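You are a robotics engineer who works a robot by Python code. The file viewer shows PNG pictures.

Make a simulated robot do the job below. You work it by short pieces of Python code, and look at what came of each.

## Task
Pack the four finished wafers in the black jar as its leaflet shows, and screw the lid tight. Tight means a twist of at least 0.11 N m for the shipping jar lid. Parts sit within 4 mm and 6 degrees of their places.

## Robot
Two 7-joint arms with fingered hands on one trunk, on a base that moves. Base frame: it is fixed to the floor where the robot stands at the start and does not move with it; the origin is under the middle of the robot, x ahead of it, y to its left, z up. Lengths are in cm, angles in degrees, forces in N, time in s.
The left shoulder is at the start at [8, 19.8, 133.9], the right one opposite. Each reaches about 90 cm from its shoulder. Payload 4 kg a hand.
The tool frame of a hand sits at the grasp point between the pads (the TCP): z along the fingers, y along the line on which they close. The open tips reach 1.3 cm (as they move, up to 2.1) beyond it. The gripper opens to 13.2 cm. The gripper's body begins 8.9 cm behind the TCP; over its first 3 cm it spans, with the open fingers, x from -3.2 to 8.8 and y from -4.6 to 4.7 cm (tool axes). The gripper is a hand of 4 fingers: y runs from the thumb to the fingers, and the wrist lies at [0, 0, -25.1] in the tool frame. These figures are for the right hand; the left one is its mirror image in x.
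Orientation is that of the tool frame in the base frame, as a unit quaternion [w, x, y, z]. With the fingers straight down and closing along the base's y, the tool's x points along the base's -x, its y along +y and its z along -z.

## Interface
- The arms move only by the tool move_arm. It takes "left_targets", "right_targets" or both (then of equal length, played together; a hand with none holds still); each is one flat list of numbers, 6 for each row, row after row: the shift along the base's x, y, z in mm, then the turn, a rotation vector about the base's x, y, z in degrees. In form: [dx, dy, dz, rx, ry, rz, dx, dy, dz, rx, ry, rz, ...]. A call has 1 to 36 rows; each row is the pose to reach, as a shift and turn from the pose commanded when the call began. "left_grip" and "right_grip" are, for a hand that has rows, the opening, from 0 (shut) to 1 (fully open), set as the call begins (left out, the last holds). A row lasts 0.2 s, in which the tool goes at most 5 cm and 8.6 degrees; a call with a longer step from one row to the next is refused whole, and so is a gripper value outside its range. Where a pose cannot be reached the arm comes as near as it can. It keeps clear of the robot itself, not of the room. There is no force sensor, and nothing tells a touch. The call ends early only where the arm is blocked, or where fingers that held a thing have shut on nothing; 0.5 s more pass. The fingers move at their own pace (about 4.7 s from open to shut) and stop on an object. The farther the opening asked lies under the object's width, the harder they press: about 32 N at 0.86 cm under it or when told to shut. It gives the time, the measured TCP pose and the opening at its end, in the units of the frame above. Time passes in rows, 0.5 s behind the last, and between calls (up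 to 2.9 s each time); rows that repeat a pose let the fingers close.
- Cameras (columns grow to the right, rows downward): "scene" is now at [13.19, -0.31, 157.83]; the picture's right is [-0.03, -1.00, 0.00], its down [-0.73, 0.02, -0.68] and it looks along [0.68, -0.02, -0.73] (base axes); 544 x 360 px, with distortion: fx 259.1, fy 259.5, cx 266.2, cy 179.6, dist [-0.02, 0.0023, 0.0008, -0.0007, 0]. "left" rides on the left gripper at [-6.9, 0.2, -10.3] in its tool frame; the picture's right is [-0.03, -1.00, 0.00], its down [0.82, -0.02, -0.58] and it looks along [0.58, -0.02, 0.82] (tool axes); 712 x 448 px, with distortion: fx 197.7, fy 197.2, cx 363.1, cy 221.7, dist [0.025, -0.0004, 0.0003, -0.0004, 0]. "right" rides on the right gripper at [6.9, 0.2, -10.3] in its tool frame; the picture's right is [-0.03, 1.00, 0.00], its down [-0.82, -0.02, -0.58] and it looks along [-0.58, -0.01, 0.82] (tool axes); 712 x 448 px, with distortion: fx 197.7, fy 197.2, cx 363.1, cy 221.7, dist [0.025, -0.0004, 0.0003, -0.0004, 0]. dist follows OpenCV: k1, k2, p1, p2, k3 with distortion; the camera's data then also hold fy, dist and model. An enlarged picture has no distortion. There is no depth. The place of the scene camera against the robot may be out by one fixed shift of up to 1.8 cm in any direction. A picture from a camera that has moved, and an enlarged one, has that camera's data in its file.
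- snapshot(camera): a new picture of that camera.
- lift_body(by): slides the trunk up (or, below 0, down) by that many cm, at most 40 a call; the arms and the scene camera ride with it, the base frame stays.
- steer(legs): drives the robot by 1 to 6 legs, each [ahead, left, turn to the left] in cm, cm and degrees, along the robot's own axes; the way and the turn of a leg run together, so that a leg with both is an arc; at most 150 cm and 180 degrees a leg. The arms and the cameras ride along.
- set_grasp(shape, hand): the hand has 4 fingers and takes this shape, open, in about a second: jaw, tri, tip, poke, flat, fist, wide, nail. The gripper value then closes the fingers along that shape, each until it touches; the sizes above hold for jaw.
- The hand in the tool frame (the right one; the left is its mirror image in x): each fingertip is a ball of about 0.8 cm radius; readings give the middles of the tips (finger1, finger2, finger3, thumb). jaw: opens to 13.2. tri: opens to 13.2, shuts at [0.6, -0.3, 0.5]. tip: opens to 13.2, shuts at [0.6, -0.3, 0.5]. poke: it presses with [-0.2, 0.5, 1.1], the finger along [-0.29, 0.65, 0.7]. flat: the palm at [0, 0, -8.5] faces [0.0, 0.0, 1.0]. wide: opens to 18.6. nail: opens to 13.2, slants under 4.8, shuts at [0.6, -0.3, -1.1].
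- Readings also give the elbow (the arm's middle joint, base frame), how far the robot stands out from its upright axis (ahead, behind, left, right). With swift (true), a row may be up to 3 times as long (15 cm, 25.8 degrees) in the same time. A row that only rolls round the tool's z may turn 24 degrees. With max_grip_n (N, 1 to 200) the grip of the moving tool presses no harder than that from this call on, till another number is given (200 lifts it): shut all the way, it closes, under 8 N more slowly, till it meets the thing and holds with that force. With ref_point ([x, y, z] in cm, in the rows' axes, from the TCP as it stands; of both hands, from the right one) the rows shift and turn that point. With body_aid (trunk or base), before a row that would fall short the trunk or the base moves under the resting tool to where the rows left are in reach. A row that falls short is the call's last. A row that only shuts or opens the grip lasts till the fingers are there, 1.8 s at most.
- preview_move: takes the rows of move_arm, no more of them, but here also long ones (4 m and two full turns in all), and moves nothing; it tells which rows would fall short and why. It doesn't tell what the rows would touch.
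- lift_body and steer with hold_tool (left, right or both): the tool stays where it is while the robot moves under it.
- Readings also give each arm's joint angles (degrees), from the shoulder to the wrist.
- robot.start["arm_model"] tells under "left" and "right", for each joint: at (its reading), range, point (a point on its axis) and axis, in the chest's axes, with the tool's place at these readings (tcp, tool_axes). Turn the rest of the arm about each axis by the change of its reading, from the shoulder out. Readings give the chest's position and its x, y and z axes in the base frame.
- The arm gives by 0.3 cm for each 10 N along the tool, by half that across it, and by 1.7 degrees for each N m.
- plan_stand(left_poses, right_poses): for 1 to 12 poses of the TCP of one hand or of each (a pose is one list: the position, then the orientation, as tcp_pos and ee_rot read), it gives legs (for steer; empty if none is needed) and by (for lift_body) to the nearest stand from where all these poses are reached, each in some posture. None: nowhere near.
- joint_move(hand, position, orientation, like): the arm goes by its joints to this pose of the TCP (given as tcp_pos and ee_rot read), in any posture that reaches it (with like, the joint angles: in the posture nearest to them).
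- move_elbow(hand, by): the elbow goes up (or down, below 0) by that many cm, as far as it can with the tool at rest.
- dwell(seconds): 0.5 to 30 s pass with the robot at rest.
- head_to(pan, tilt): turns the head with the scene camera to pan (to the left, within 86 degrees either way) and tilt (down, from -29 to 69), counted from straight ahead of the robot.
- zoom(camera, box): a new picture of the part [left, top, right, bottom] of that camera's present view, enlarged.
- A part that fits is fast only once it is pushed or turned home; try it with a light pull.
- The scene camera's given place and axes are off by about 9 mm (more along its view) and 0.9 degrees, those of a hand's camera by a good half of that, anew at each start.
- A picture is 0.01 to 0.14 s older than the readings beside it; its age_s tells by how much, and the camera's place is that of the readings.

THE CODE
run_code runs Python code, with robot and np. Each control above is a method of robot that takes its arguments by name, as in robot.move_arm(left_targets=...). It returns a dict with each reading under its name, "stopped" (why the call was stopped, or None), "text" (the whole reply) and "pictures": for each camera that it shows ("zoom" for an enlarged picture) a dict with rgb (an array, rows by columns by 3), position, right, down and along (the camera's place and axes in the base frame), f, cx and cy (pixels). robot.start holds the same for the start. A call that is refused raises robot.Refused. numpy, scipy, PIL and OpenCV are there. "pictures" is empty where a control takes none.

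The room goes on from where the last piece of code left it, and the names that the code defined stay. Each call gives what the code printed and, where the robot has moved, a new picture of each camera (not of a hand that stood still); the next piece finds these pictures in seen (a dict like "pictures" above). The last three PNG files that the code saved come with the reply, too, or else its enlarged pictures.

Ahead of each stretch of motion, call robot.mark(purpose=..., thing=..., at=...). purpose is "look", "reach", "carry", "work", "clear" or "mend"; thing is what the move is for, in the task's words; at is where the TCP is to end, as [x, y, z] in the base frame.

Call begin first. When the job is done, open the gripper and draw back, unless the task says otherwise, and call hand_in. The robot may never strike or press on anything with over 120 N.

Request:
begin()

```text
The code runs in /workdir/runs/start0.
time_s: 0.0
left_tcp_pos: [29.1, 12.78, 98.69]
left_ee_rot: [0.001, 0.0, 1.0, 0.0]
left_gripper_width: 13.21
left_shape: jaw
left_fingertips: [[-1.78, 7.41, 0.49], [1.75, 7.38, 0.49], [1.87, -7.43, 0.45], [-1.8, -7.45, 0.49]]
left_joint angles: [-18.2, -66.5, 85.5, 99.1, 105.8, 163.9, -146.0]
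left_elbow: [1.48, 21.84, 112.41]
right_tcp_pos: [37.47, -10.02, 98.58]
right_ee_rot: [0.0, 0.0, 1.0, 0.001]
right_gripper_width: 13.18
right_shape: jaw
right_fingertips: [[1.79, 7.4, 0.5], [-1.75, 7.4, 0.48], [-1.78, -7.4, 0.43], [1.78, -7.4, 0.44]]
right_joint angles: [-18.3, -45.4, 89.9, 73.6, 105.8, 163.9, 34.1]
right_elbow: [10.07, -19.0, 112.58]
trunk travel left (down, up): [-74.9, 9.1]
robot x, y, heading: [-0.04, 0.3, 0.1]
stands out: [43.6, 27.5, 31.4, 30.5]
chest position: [0.04, 0.11, 133.9]
chest axes: [[1.0, 0.0, -0.0007], [0.0, 1.0, -0.0001], [0.0007, 0.0001, 1.0]]
head pan, tilt: [-1.9, 46.8]
at 0 s; pictures: scene, right, left
```

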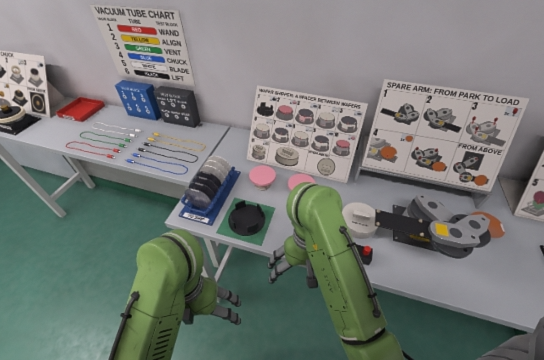

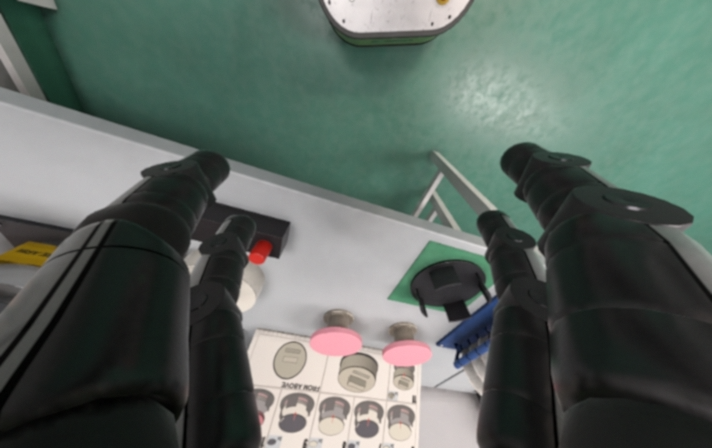

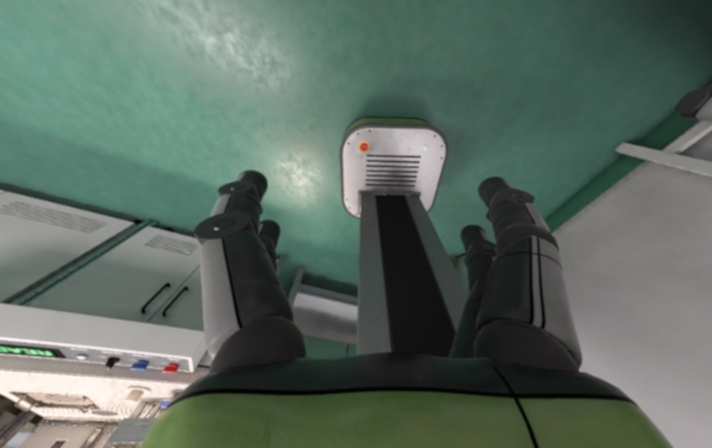

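```python
from PIL import Image
import cv2, json
def save(p,name,scale=1):
    im=Image.fromarray(np.asarray(p['rgb']).astype(np.uint8))
    if scale!=1: im=im.resize((int(im.width*scale),int(im.height*scale)),Image.LANCZOS)
    im.save(name)
z1=robot.zoom(camera='scene',box=[240,80,375,185])['pictures']['zoom']
z2=robot.zoom(camera='scene',box=[170,145,300,250])['pictures']['zoom']
z3=robot.zoom(camera='scene',box=[270,160,400,270])['pictures']['zoom']
print(z1['rgb'].shape,{k:v for k,v in z1.items() if k!='rgb'})
save(z1,'a.png',1.5);save(z2,'b.png',1.5);save(z3,'c.png',1.5)
print({k:v for k,v in robot.start.items() if k not in('pictures','text')})
print({c:{k:v for k,v in p.items() if k!='rgb'} for c,p in robot.start['pictures'].items()})
```

```text
(358, 544, 3) {'position': array([ 13.19,  -0.31, 157.83]), 'right': array([-3.270e-02, -9.995e-01,  1.000e-04]), 'down': array([-0.7293,  0.0238, -0.6838]), 'along': array([ 0.6834, -0.0225, -0.7297]), 'f': 878.9, 'cx': 130.5, 'cy': 340.1, 'age_s': 0.105}
{'stopped': None, 'time_s': 0.0, 'left_tcp_pos': [29.1, 12.78, 98.69], 'left_ee_rot': [0.001, 0.0, 1.0, 0.0], 'left_gripper_width': 13.21, 'left_shape': 'jaw', 'left_fingertips': [[-1.78, 7.41, 0.49], [1.75, 7.38, 0.49], [1.87, -7.43, 0.45], [-1.8, -7.45, 0.49]], 'left_joint angles': [-18.2, -66.5, 85.5, 99.1, 105.8, 163.9, -146.0], 'left_elbow': [1.48, 21.84, 112.41], 'right_tcp_pos': [37.47, -10.02, 98.58], 'right_ee_rot': [0.0, 0.0, 1.0, 0.001], 'right_gripper_width': 13.18, 'right_shape': 'jaw', 'right_fingertips': [[1.79, 7.4, 0.5], [-1.75, 7.4, 0.48], [-1.78, -7.4, 0.43], [1.78, -7.4, 0.44]], 'right_joint angles': [-18.3, -45.4, 89.9, 73.6, 105.8, 163.9, 34.1], 'right_elbow': [10.07, -19.0, 112.58], 'trunk travel left (down, up)': [-74.9, 9.1], 'robot x, y, heading':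 [-0.04, 0.3, 0.1], 'stands out': [43.6, 27.5, 31.4, 30.5], 'chest position': [0.04, 0.11, 133.9], 'chest axes': [[1.0, 0.0, -0.0007], [0.0, 1.0, -0.0001], [0.0007, 0.0001, 1.0]], 'head pan, tilt': [-1.9, 46.8], 'arm_model': {'left': {'at': [-18.17, -66.46, 85.53, 99.1, 105.83, 163.86, -146.01], 'range': [[-107.0, 107.0], [-66.0, 124.0], [-26.0, 95.0], [2.0, 147.0], [-164.0, 164.0], [-164.0, 164.0], [-172.0, 172.0]], 'point': [[7.9, 19.74, 10.03], [7.91, 19.74, 0.02], [-6.72, 24.54, -6.69], [1.74, 21.77, -21.39], [11.54, 18.55, -19.95], [28.91, 12.85, -10.14], [28.93, 12.84, -17.14]], 'axis': [[-0.0007, -0.0001, 1.0], [-0.3118, -0.9501, -0.0003], [-0.3118, -0.9501, -0.0003], [-0.3118, -0.9501, -0.0003], [-0.8373, 0.275, -0.4726], [-0.7193, 0.4845, 0.4978], [-0.0028, 0.0006, 1.0]], 'slides': [False, False, False, False, False, False, False], 'tcp': [28.98, 12.83, -35.27], 'tool_axes': [[-1.0, 0.0, -0.0028], [0.0, 1.0, -0.0006], [0.0028, -0.0006, -1.0]]}, 'right': {'at': [-18.26, -45.41, 89.89, 73.59, 105.83, 163.87, 34.09], 'range': [[-107.0, 107.0], [-66.0, 124.0], [-26.0, 95.0], [2.0, 147.0], [-164.0, 164.0], [-164.0, 164.0], [-172.0, 172.0]], 'point': [[7.9, -19.77, 10.02], [7.91, -19.77, 0.02], [-3.44, -23.51, -11.78], [10.18, -19.02, -21.23], [19.97, -15.79, -19.81], [37.35, -10.06, -10.03], [37.36, -10.05, -17.03]], 'axis': [[0.0007, 0.0001, -1.0], [0.3133, -0.9497, 0.0001], [0.3133, -0.9497, 0.0001], [0.3133, -0.9497, 0.0001], [0.8377, 0.2764, 0.4711], [0.7177, 0.4855, -0.4992], [0.001, 0.0004, -1.0]], 'slides': [False, False, False, False, False, False, False], 'tcp': [37.38, -10.05, -35.17], 'tool_axes': [[-1.0, 0.0001, -0.001], [0.0001, 1.0, 0.0004], [0.001, 0.0004, -1.0]]}}}
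{'scene': {'position': array([ 13.19,  -0.31, 157.83]), 'right': array([-3.270e-02, -9.995e-01,  1.000e-04]), 'down': array([-0.7293,  0.0238, -0.6838]), 'along': array([ 0.6834, -0.0225, -0.7297]), 'f': 259.1, 'cx': 266.2, 'cy': 179.6, 'fy': 259.5, 'dist': array([-0.02  ,  0.0023,  0.0008, -0.0007,  0.    ]), 'model': 'radial', 'age_s': 0.105}, 'right': {'position': array([ 30.5 ,  -9.81, 109.08]), 'right': array([2.330e-02, 9.998e-01, 8.000e-04]), 'down': array([ 0.8167, -0.0196,  0.5768]), 'along': array([ 0.5766, -0.0129, -0.8169]), 'f': 197.7, 'cx': 363.1, 'cy': 221.7, 'fy': 197.2, 'dist': array([ 0.025 , -0.0004,  0.0003, -0.0004,  0.    ]), 'model': 'radial', 'age_s': 0.132}, 'left': {'position': array([ 36.1 ,  13.03, 108.91]), 'right': array([ 2.580e-02, -9.997e-01,  3.000e-04]), 'down': array([-0.8172, -0.0209,  0.576 ]), 'along': array([-0.5758, -0.0151, -0.8175]), 'f': 197.7, 'cx': 363.1, 'cy': 221.7, 'fy': 197.2, 'dist': array([ 0.025 , -0.0004,  0.0003, -0.0004,  0.    ]), 'model': 'radial', 'age_s': 0.114}}
at 0 s; pictures: a.png, b.png, c.png
```

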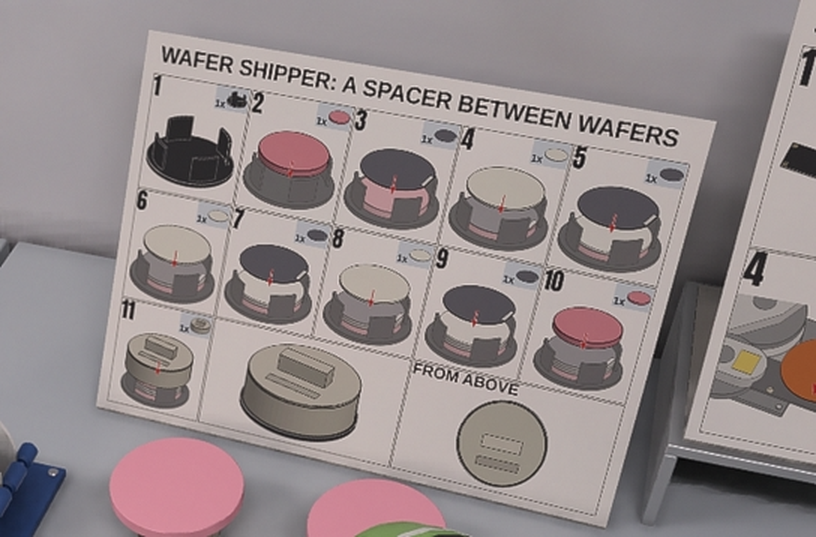

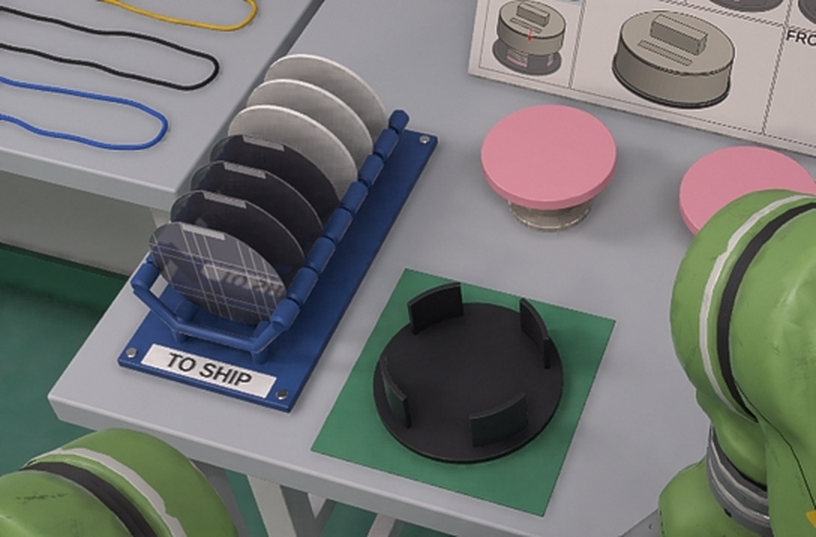

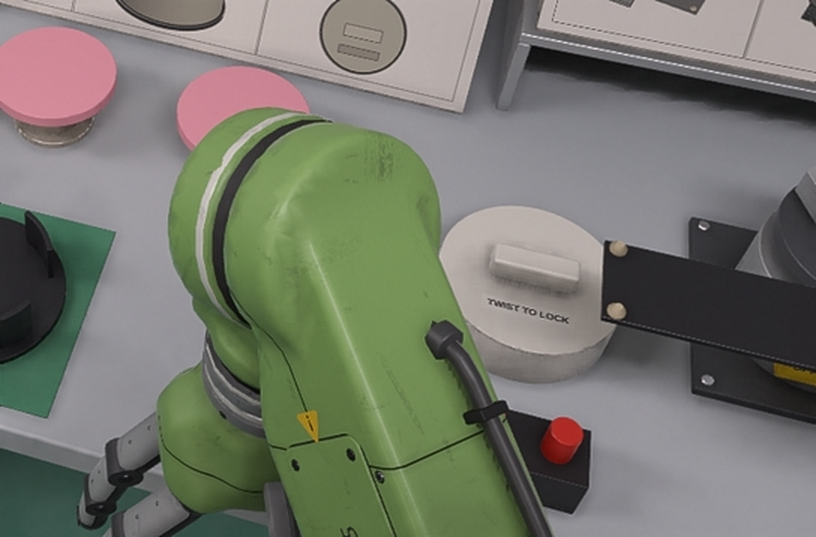

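```python
def Z(box,cam='scene'):
    return robot.zoom(camera=cam,box=box)['pictures']['zoom']
z1=Z([250,88,315,131]);z2=Z([303,95,368,138]);z3=Z([248,115,338,175])
save(z1,'a.png',2);save(z2,'b.png',2);save(z3,'c.png',2)
```

```text
at 0 s; pictures: a.png, b.png, c.png
```

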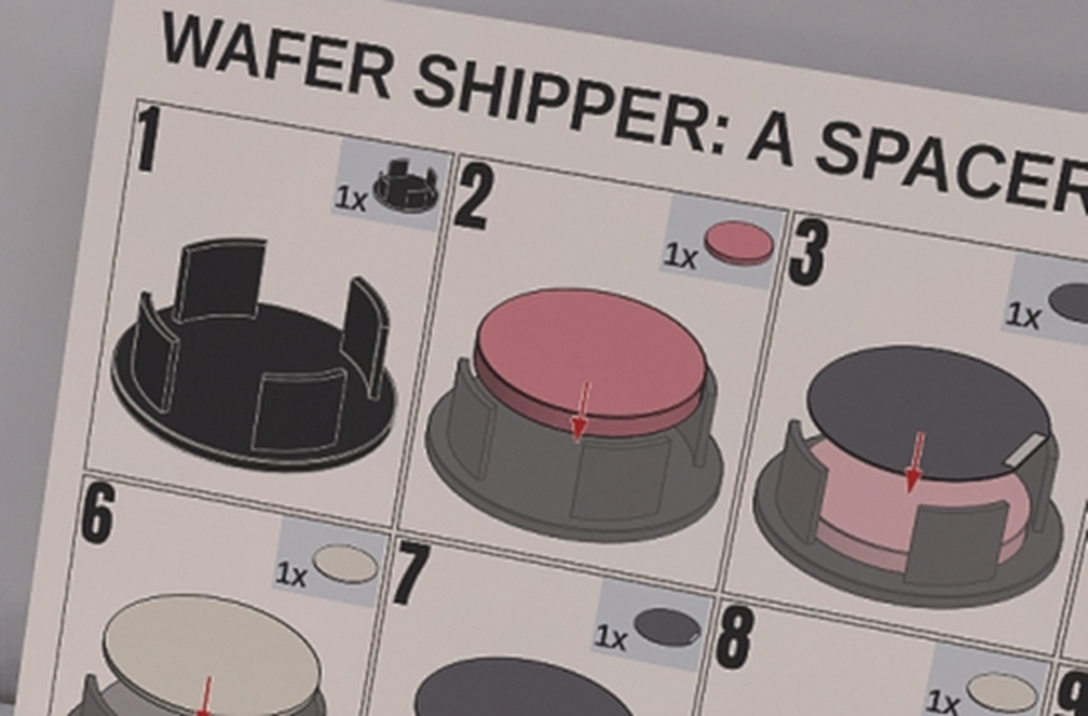

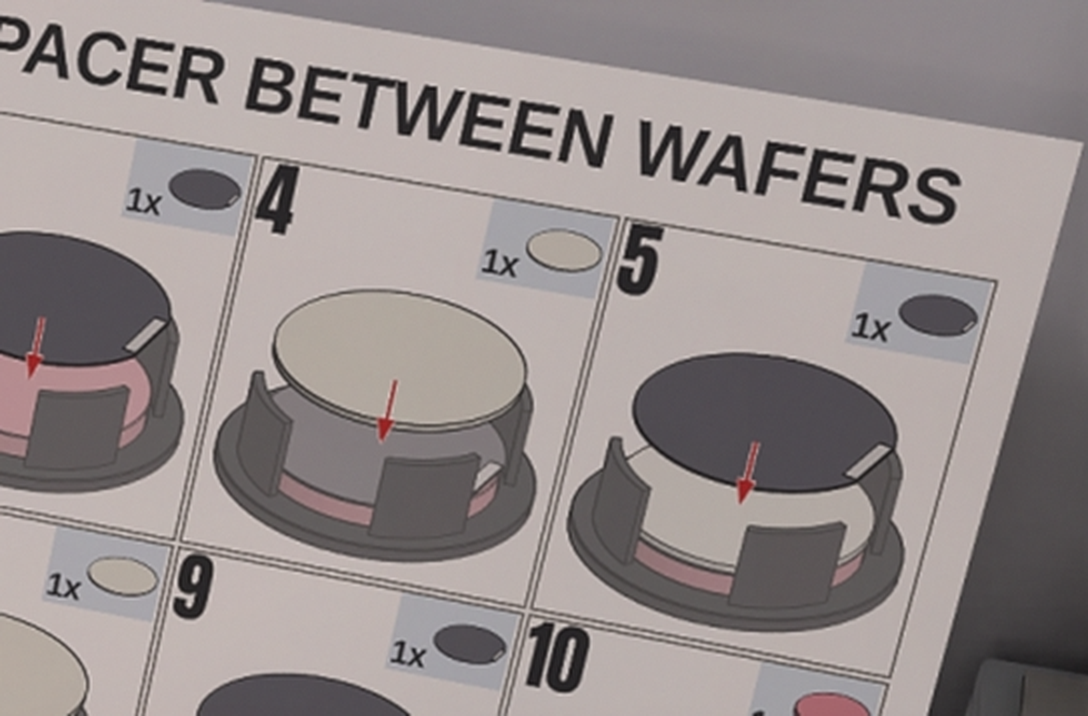

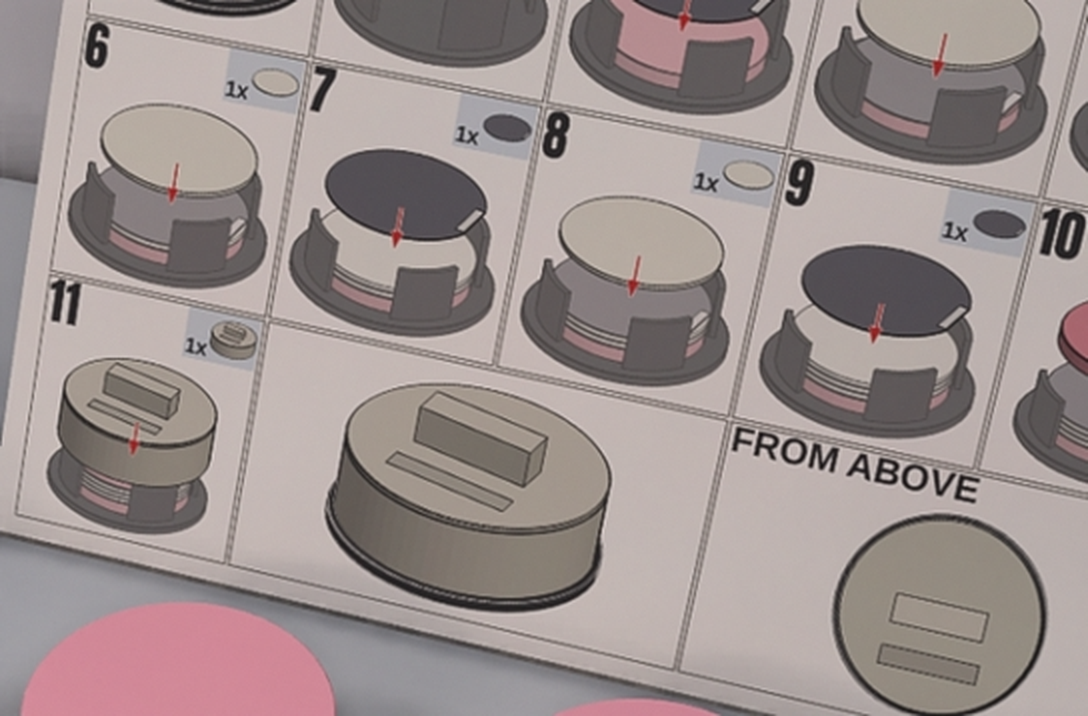

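```python
zr=Z([165,150,255,225]);zj=Z([205,190,285,245]);zf=Z([240,155,320,205])
save(zr,'a.png',2);save(zj,'b.png',2);save(zf,'c.png',2)
```

```text
at 0 s; pictures: a.png, b.png, c.png
```

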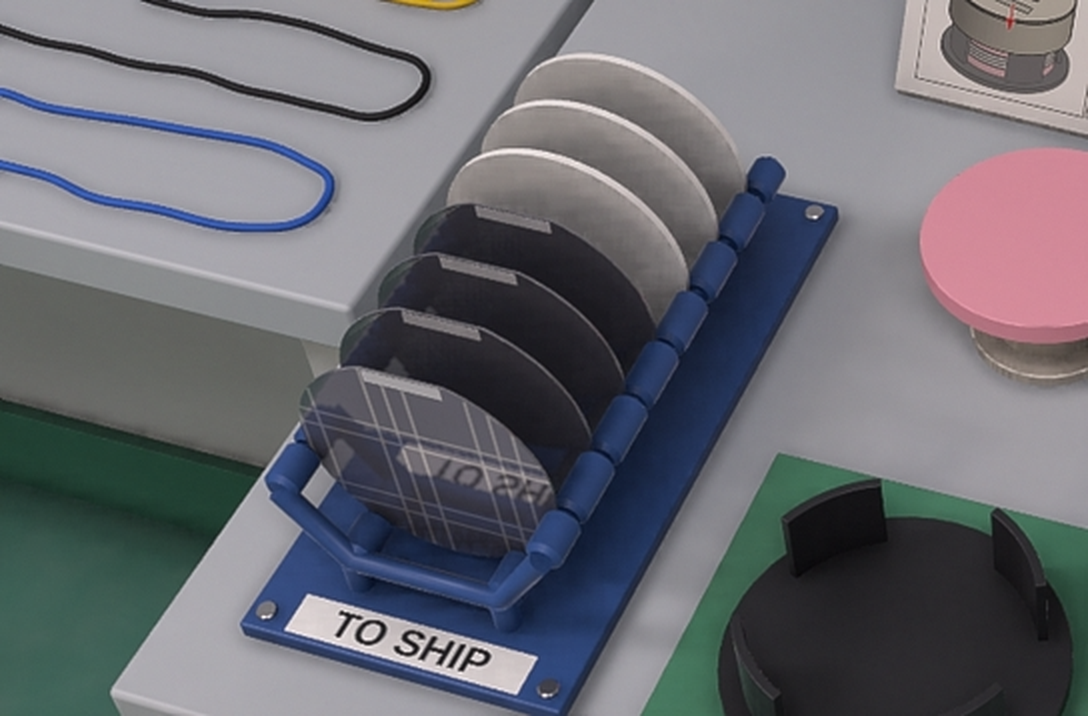

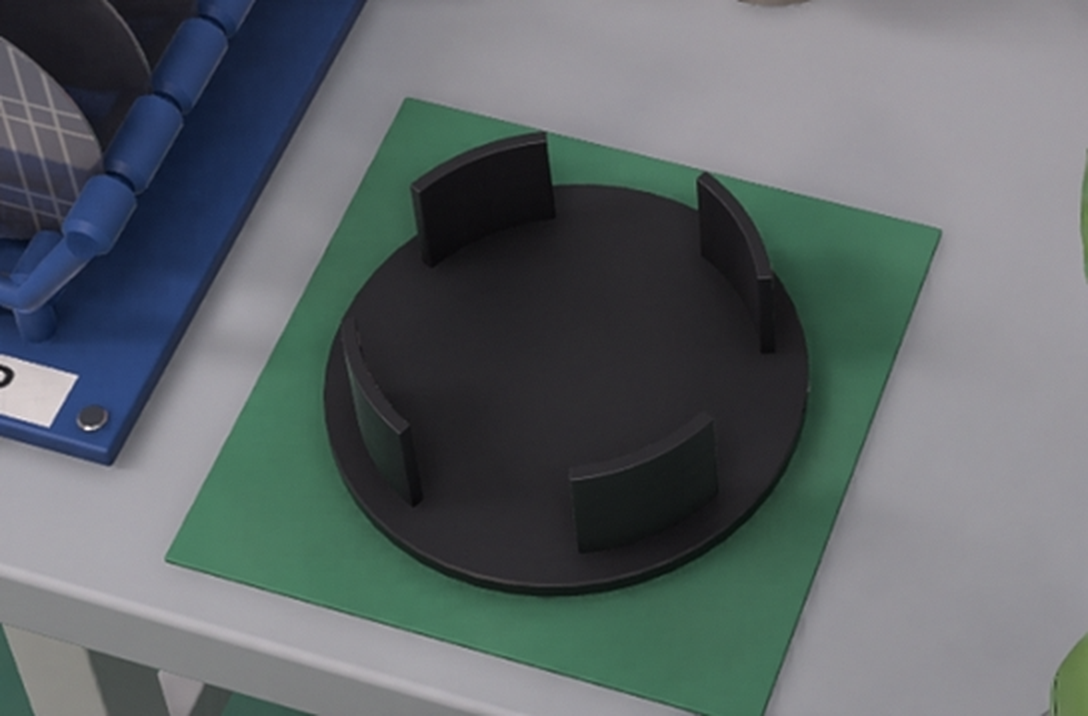

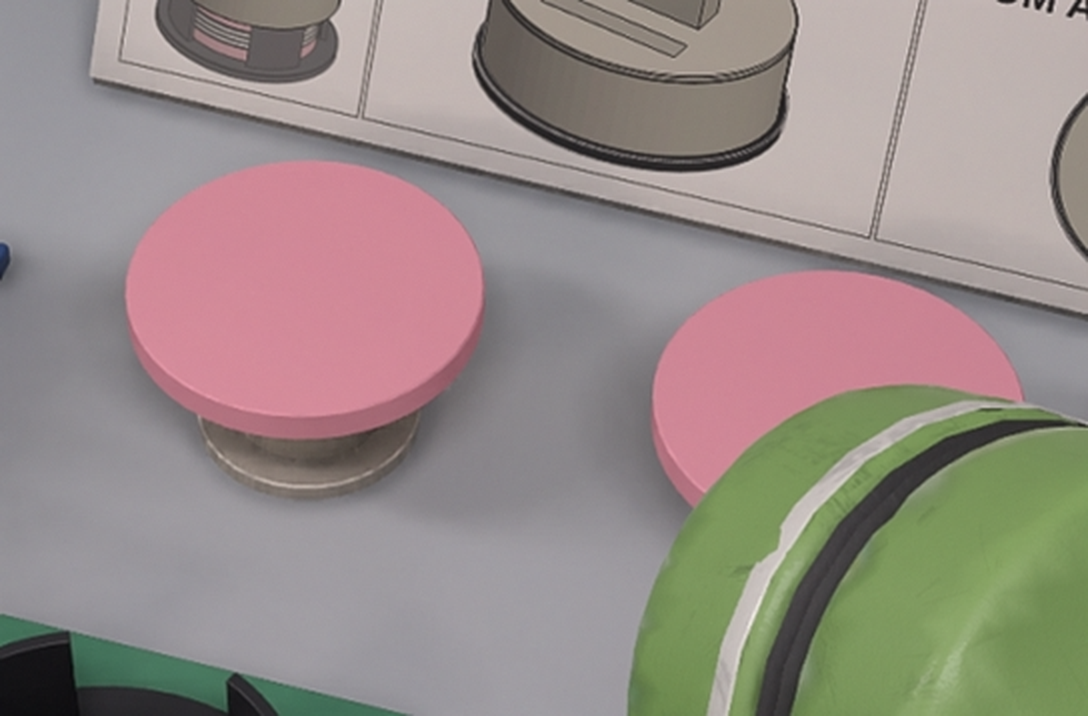

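```python
from scipy.spatial.transform import Rotation as Rot, Slerp
from scipy.optimize import least_squares
np.set_printoptions(precision=3,suppress=True,linewidth=160)
r1=Z([380,225,520,345],'right');r2=Z([290,290,450,400],'right');r3=Z([180,190,330,320],'right')
save(r1,'a.png',1.5);save(r2,'b.png',1.5);save(r3,'c.png',1.5)
for p in (r1,r2,r3,zr,zj,zf): print(p['rgb'].shape,p['f'],p['cx'],p['cy'],p['position'])
import time
```

```text
(449, 712, 3) 745.1 32.7 -12.3 [ 30.5   -9.81 109.08]
(449, 712, 3) 827.7 327.2 -284.6 [ 30.5   -9.81 109.08]
(449, 712, 3) 684.9 723.2 109.8 [ 30.5   -9.81 109.08]
(358, 544, 3) 1236.2 540.8 141.6 [ 13.19  -0.31 157.83]
(358, 544, 3) 1687.2 410.1 -67.7 [ 13.19  -0.31 157.83]
(358, 544, 3) 1758.9 177.7 176.5 [ 13.19  -0.31 157.83]
at 0 s; pictures: a.png, b.png, c.png
```

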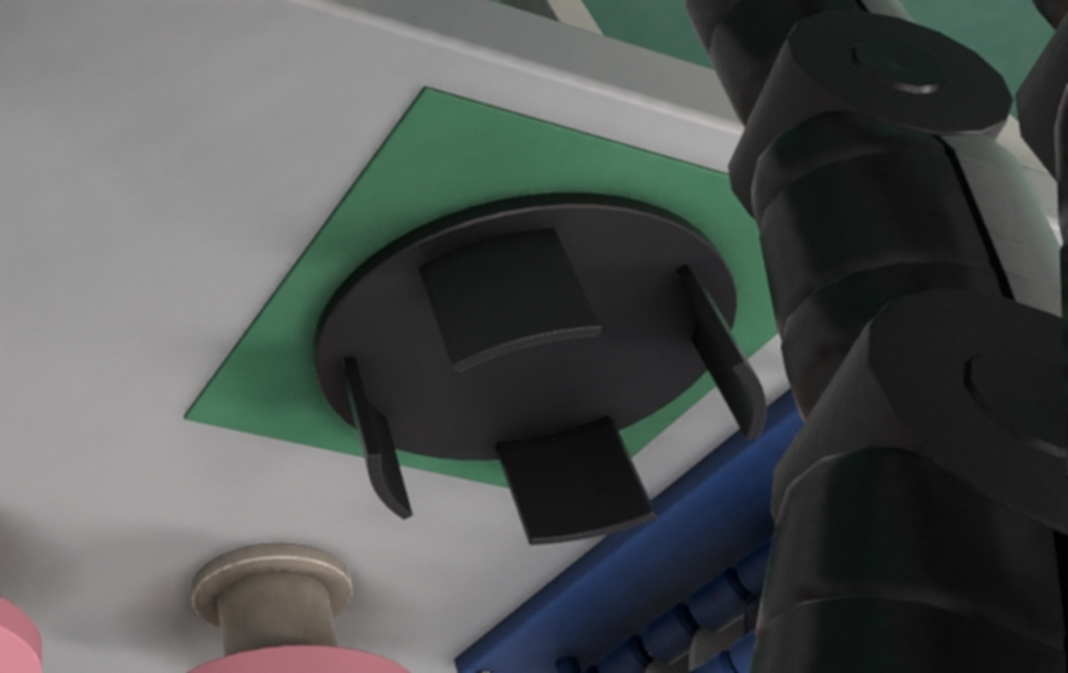

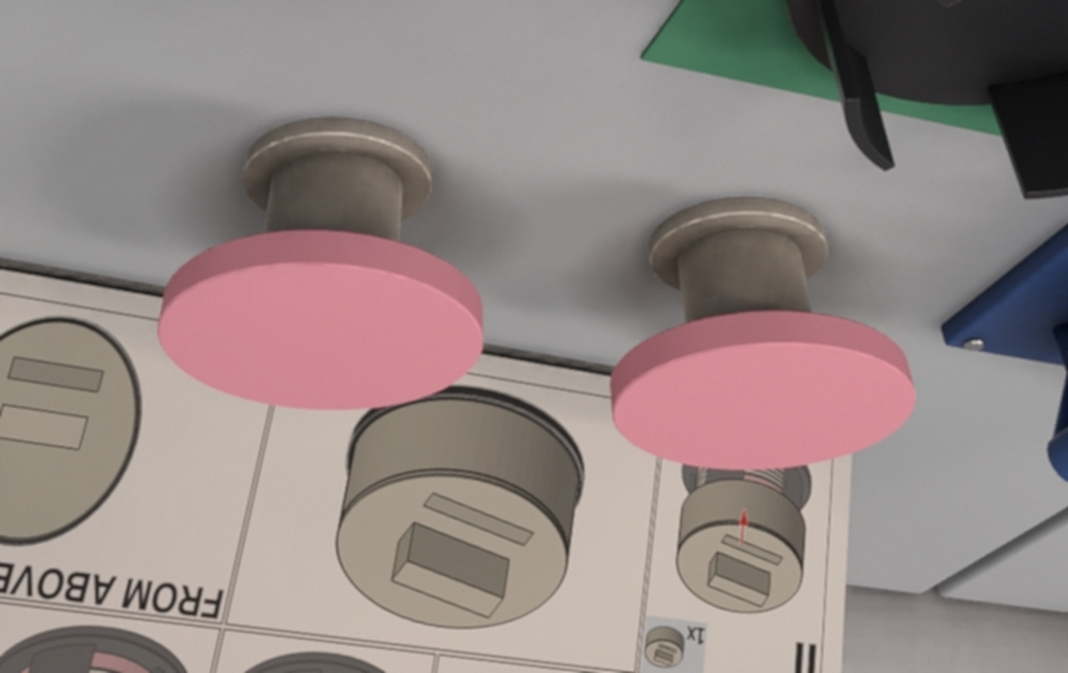

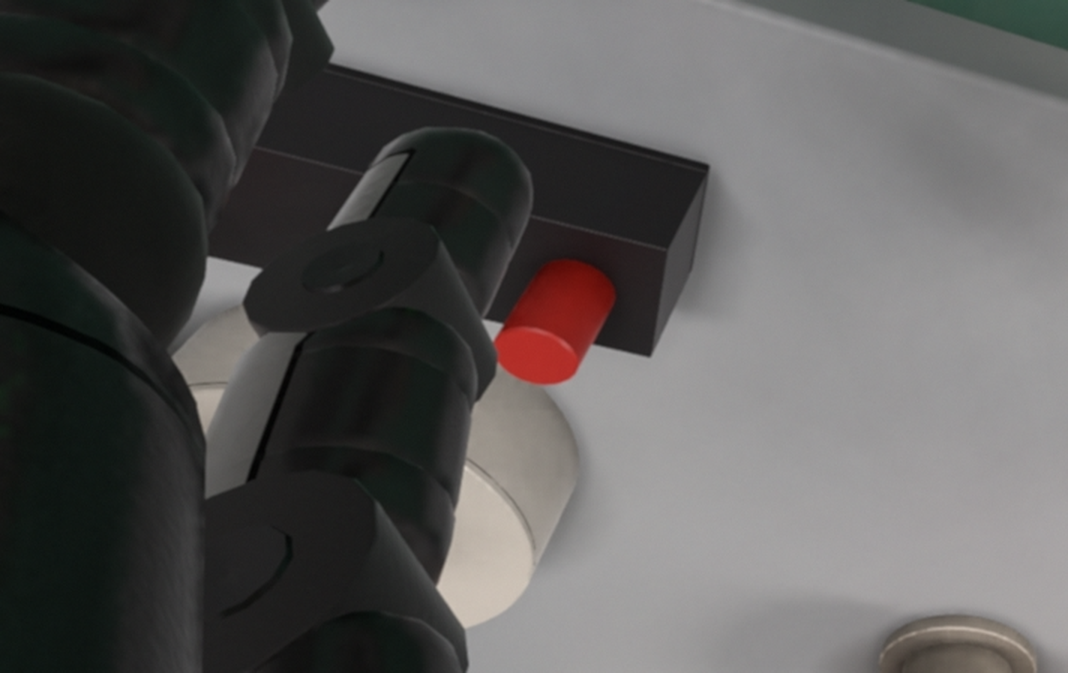

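```python
def ray(p,uv,s=1):
    u,v=(uv[0]+.5)/s-.5,(uv[1]+.5)/s-.5
    fy=p.get('fy',p['f'])
    if 'dist' in p:
        K=np.array([[p['f'],0,p['cx']],[0,fy,p['cy']],[0,0,1]])
        x,y=cv2.undistortPoints(np.array([[[u,v]]],float),K,np.array(p['dist'],float))[0,0]
    else: x,y=(u-p['cx'])/p['f'],(v-p['cy'])/fy
    d=np.array(p['right'])*x+np.array(p['down'])*y+np.array(p['along'])
    return np.array(p['position'],float),d/np.linalg.norm(d)
def tri(*rays):
    A=np.zeros((3,3));b=np.zeros(3)
    for o,d in rays:
        M=np.eye(3)-np.outer(d,d);A+=M;b+=M@o
    X=np.linalg.solve(A,b)
    return X,[round(float(np.linalg.norm(np.cross(X-o,d))),2) for o,d in rays]
def onz(r,z):
    o,d=r;return o+d*(z-o[2])/d[2]
zb=Z([170,145,300,250]); zl=Z([270,160,400,270])
print('mat FR',tri(ray(zb,(543,514),1.5),ray(r1,(425,87),1.5)))
print('mat BR',tri(ray(zj,(941,230),2),ray(r1,(185,417),1.5)))
print('rack screw BR',tri(ray(zr,(814,212),2),ray(r2,(973,345),1.5)))
print('wall FR top left',tri(ray(zj,(572,476),2),ray(r1,(599,328),1.5)))
print('wall FR top right',tri(ray(zj,(714,422),2),ray(r1,(452,364),1.5)))
print('wall FR bot left',tri(ray(zj,(580,551),2),ray(r1,(553,230),1.5)))
print('wall BL top right',tri(ray(zj,(545,136),2),ray(r1,(529,541),1.5)))
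print('foam1 top',tri(ray(zf,(305,289),2),ray(r2,(763,405),1.5)))
print('foam2 top',tri(ray(zf,(838,405),2),ray(r2,(322,335),1.5)))
```

```text
mat FR (array([53.05 ,  0.368, 84.156]), [0.86, 0.86])
mat BR (array([68.802, -5.467, 83.787]), [0.04, 0.04])
rack screw BR (array([84.475,  8.193, 86.424]), [0.08, 0.08])
wall FR top left (array([57.003,  4.495, 89.493]), [0.58, 0.58])
wall FR top right (array([58.994,  1.044, 88.953]), [0.39, 0.39])
wall FR bot left (array([57.049,  4.508, 85.957]), [0.65, 0.65])
wall BL top right (array([67.697,  5.171, 89.475]), [0.21, 0.21])
foam1 top (array([78.649, -1.336, 90.632]), [0.25, 0.25])
foam2 top (array([ 74.408, -15.643,  90.086]), [0.75, 0.75])
at 0 s; pictures: 014_zoom.png, 015_zoom.png
```

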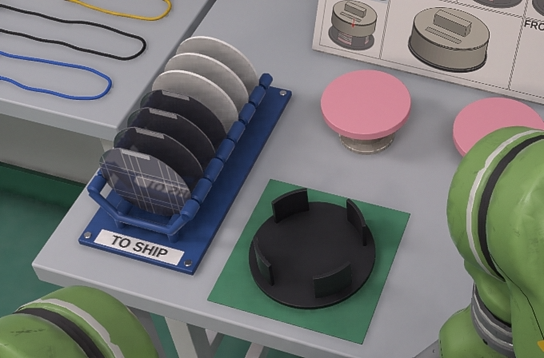

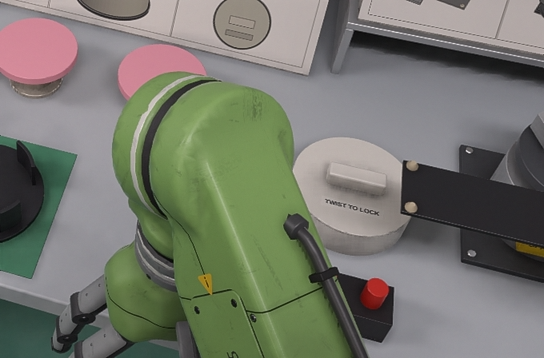

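```python
zt=85.0
P={}
P['matBL']=onz(ray(zj,(406,98),2),zt);P['matBR']=onz(ray(zj,(941,230),2),zt);P['matFL']=onz(ray(zj,(166,559),2),zt);P['matFR']=onz(ray(zb,(543,514),1.5),zt)
d=P['matBL']+P['matFL']-P['matBR']-P['matFR'];d2=P['matBL']+P['matBR']-P['matFL']-P['matFR']
print(np.degrees(np.arctan2(-d[0],d[1])),np.degrees(np.arctan2(d2[1],d2[0])),np.linalg.norm(d)/2,np.linalg.norm(d2)/2)
th=np.arctan2(d2[1],d2[0]);Rt=Rot.from_euler('z',th).as_matrix()
C=(P['matBL']+P['matFL']+P['matBR']+P['matFR'])/4
P['tablecorner']=onz(ray(zb,(48,396),1.5),zt)
P['rackFL']=onz(ray(zr,(242,622),2),zt+.8);P['rackFR']=onz(ray(zj,(111,452),2),zt+.8);P['rackBR']=onz(ray(zr,(838,207),2),zt+.8)
for n,uv in dict(BL1=(413,187),BL2=(545,132),BR1=(703,174),BR2=(769,277),FR1=(712,420),FR2=(571,474),FL1=(404,430),FL2=(348,320)).items(): P['wall'+n]=onz(ray(zj,uv,2),zt+3.9)
for n,uv in dict(BL1=(431,265),BL2=(554,218),BR1=(701,255),BR2=(762,351),FR1=(718,494),FR2=(580,551),FL1=(417,504)).items(): P['wallb'+n]=onz(ray(zj,uv,2),zt+.5)
P['jarL']=onz(ray(zj,(324,390),2),zt+.5);P['jarR']=onz(ray(zj,(809,370),2),zt+.5)
for i,uv in enumerate([(402,376),(441,318),(478,263),(513,213),(550,158),(583,110),(613,64)]): P['top%d'%i]=onz(ray(zr,uv,2),zt+12.5)
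P['foam1']=onz(ray(zf,(305,289),2),zt+6);P['foam1L']=onz(ray(zf,(126,295),2),zt+6);P['foam1R']=onz(ray(zf,(484,285),2),zt+6);P['foam2']=onz(ray(zf,(838,405),2),zt+6)
P['lid']=onz(ray(zl,(530,278),1.5),zt+4)
P['blade1']=onz(ray(zl,(604,240),1.5),zt+10);P['blade2']=onz(ray(zl,(601,319),1.5),zt+10)
P['plateFL']=onz(ray(zl,(692,390),1.5),zt+.8);P['plateBL']=onz(ray(zl,(691,217),1.5),zt+.8)
P['redR']=onz(ray(zl,(565,431),1.5),zt+6);P['redL']=onz(ray(r3,(537,355),1.5),zt+6);P['boxFL']=onz(ray(r3,(708,165),1.5),zt)
P['leafletL']=onz(ray(zf,(90,80),2),zt);P['leafletR']=onz(ray(zl,(464,112),1.5),zt)
print(C)
for k,v in P.items(): 
    t=Rt.T@(v-C);print(k,v.round(1),t.round(1),np.hypot(t[0],t[1]).round(2),np.degrees(np.arctan2(t[1],t[0])).round(1))
```

```text
-18.930503625908592 -19.773678155535656 15.40626454381534 15.419096993614655
[63.136  4.56  85.   ]
matBL [72.9  9.2 85. ] [7.6 7.7 0. ] 10.84 45.4
matBR [67.9 -5.3 85. ] [ 7.8 -7.7  0. ] 10.98 -44.7
matFL [58.4 14.4 85. ] [-7.8  7.7  0. ] 10.98 135.6
matFR [53.4 -0.1 85. ] [-7.6 -7.7  0. ] 10.79 -134.6
tablecorner [63. 32. 85.] [-9.4 25.8  0. ] 27.45 110.1
rackFL [65.2 27.7 85.8] [-5.9 22.5  0.8] 23.25 104.6
rackFR [61.  16.  85.8] [-5.9 10.   0.8] 11.61 120.3
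rackBR [85.3  7.4 85.8] [19.9 10.1  0.8] 22.34 27.0
wallBL1 [66.8  8.4 88.9] [2.1 4.8 3.9] 5.28 66.5
wallBL2 [68.5  5.1 88.9] [4.8 2.3 3.9] 5.34 25.1
wallBR1 [66.9  1.  88.9] [ 4.8 -2.1  3.9] 5.24 -23.7
wallBR2 [63.6 -0.7 88.9] [ 2.2 -4.8  3.9] 5.26 -65.0
wallFR1 [59.4  0.8 88.9] [-2.2 -4.8  3.9] 5.3 -115.1
wallFR2 [58.   4.2 88.9] [-4.7 -2.1  3.9] 5.18 -156.2
wallFL1 [59.4  8.3 88.9] [-4.8  2.2  3.9] 5.29 155.5
wallFL2 [62.6  9.8 88.9] [-2.2  4.8  3.9] 5.28 115.1
wallbBL1 [66.8  8.2 85.5] [2.2 4.7 0.5] 5.18 65.0
wallbBL2 [68.2  5.  85.5] [4.6 2.2 0.5] 5.12 24.9
wallbBR1 [66.9  1.1 85.5] [ 4.7 -2.   0.5] 5.1 -23.0
wallbBR2 [63.8 -0.5 85.5] [ 2.3 -4.5  0.5] 5.06 -63.2
wallbFR1 [59.5  0.7 85.5] [-2.2 -4.8  0.5] 5.3 -114.0
wallbFR2 [57.9  4.2 85.5] [-4.8 -2.1  0.5] 5.21 -155.8
wallbFL1 [59.4  8.2 85.5] [-4.7  2.2  0.5] 5.23 155.0
jarL [62.9 10.8 85.5] [-2.3  5.8  0.5] 6.23 111.8
jarR [63.1 -1.7 85.5] [ 2.1 -5.9  0.5] 6.22 -70.3
top0 [66.3 19.9 97.5] [-2.2 15.5 12.5] 15.69 98.1
top1 [68.8 19.  97.5] [ 0.5 15.5 12.5] 15.55 88.3
top2 [71.3 18.1 97.5] [ 3.1 15.6 12.5] 15.86 78.7
top3 [73.7 17.3 97.5] [ 5.6 15.5 12.5] 16.5 70.1
top4 [76.3 16.3 97.5] [ 8.5 15.5 12.5] 17.68 61.4
top5 [78.8 15.4 97.5] [11.1 15.5 12.5] 19.05 54.5
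top6 [81.2 14.6 97.5] [13.6 15.5 12.5] 20.68 48.7
foam1 [78.2 -1.1 91. ] [16.1 -0.2  6. ] 16.06 -0.9
foam1L [78.1  3.6 91. ] [14.4  4.2  6. ] 14.99 16.2
foam1R [78.2 -5.8 91. ] [17.7 -4.7  6. ] 18.27 -14.9
foam2 [ 73.6 -14.7  91. ] [ 16.3 -14.6   6. ] 21.89 -41.8
lid [ 60.2 -32.2  89. ] [  9.7 -35.5   4. ] 36.84 -74.8
blade1 [ 58.8 -34.8  95. ] [  9.2 -38.5  10. ] 39.55 -76.5
blade2 [ 53.1 -32.7  95. ] [  3.2 -38.5  10. ] 38.61 -85.3
plateFL [ 53.5 -41.6  85.8] [  6.5 -46.7   0.8] 47.17 -82.1
plateBL [ 67.3 -46.7  85.8] [ 21.3 -46.8   0.8] 51.44 -65.6
redR [ 48.1 -30.2  91. ] [ -2.3 -37.8   6. ] 37.9 -93.5
redL [ 48.7 -23.8  91. ] [ -4.  -31.6   6. ] 31.82 -97.2
boxFL [ 47.2 -21.   85. ] [ -6.3 -29.4   0. ] 30.1 -102.1
leafletL [93.1  5.2 85. ] [28.  10.7  0. ] 30.0 21.0
leafletR [ 78.7 -33.3  85. ] [ 27.4 -30.3   0. ] 40.9 -47.9
at 0 s; pictures: none, as the robot has not moved
```

```python
import pickle,os,glob
LAST={k:v for k,v in robot.start.items() if k!='pictures'}
V={}
SZ={'scene':(544,360),'left':(712,448),'right':(712,448)}
def mosaic(cam,box=None,k=3):
    W,H=SZ[cam]
    if box is None: box=[0,0,W,H]
    l,t,r,b=box; w,h=W/k,H/k
    nx=max(1,int(np.ceil((r-l-w)/(w*.93)))+1);ny=max(1,int(np.ceil((b-t-h)/(h*.93)))+1)
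    xs=np.linspace(l,r-w,nx) if nx>1 else [np.clip((l+r-w)/2,0,W-w)]
    ys=np.linspace(t,b-h,ny) if ny>1 else [np.clip((t+b-h)/2,0,H-h)]
    T=[Z([float(x),float(y),float(x+w),float(y+h)],cam) for y in ys for x in xs]
    f=float(np.median([p['f'] for p in T]))
    x0=min(-p['cx']/p['f'] for p in T);x1=max((p['rgb'].shape[1]-p['cx'])/p['f'] for p in T)
    y0=min(-p['cy']/p['f'] for p in T);y1=max((p['rgb'].shape[0]-p['cy'])/p['f'] for p in T)
    cx,cy=-x0*f,-y0*f;Wm,Hm=int((x1-x0)*f),int((y1-y0)*f)
    acc=np.zeros((Hm,Wm,3),np.float32);wt=np.zeros((Hm,Wm),np.float32)
    for p in T:
        s=f/p['f'];A=np.array([[s,0,cx-s*p['cx']],[0,s,cy-s*p['cy']]])
        hh,ww=p['rgb'].shape[:2]
        m=np.outer(np.minimum(np.minimum(np.arange(hh),np.arange(hh)[::-1]),20)+.01,np.minimum(np.minimum(np.arange(ww),np.arange(ww)[::-1]),20)+.01).astype(np.float32)
        mm=cv2.warpAffine(m,A,(Wm,Hm));acc+=cv2.warpAffine(p['rgb'].astype(np.float32),A,(Wm,Hm),flags=cv2.INTER_CUBIC,borderMode=cv2.BORDER_REPLICATE)*mm[...,None];wt+=mm
    rgb=np.clip(acc/np.maximum(wt,1e-6)[...,None],0,255).astype(np.uint8)
    p=T[0]
    return dict(rgb=rgb,f=f,cx=cx,cy=cy,position=p['position'],right=p['right'],down=p['down'],along=p['along'],cam=cam,state=dict(LAST))
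t0=time.time()
V['s0']=mosaic('scene',[165,80,440,290],6)
V['r0']=mosaic('right',[120,100,600,448],5)
V['l0']=mosaic('left',[180,100,560,300],4)
print(time.time()-t0,[V[k]['rgb'].shape for k in V])
rr=robot.snapshot(camera='scene');print(rr.keys(),rr['text'])
save(V['s0'],'a.png');save(V['r0'],'b.png',.7);save(V['l0'],'c.png')
```

```text
38.54652667045593 [(1259, 1651, 3), (1722, 2373, 3), (800, 1507, 3)]
dict_keys(['stopped', 'text', 'taken', 'pictures']) taken
at 0 s; pictures: a.png, b.png, c.png
```

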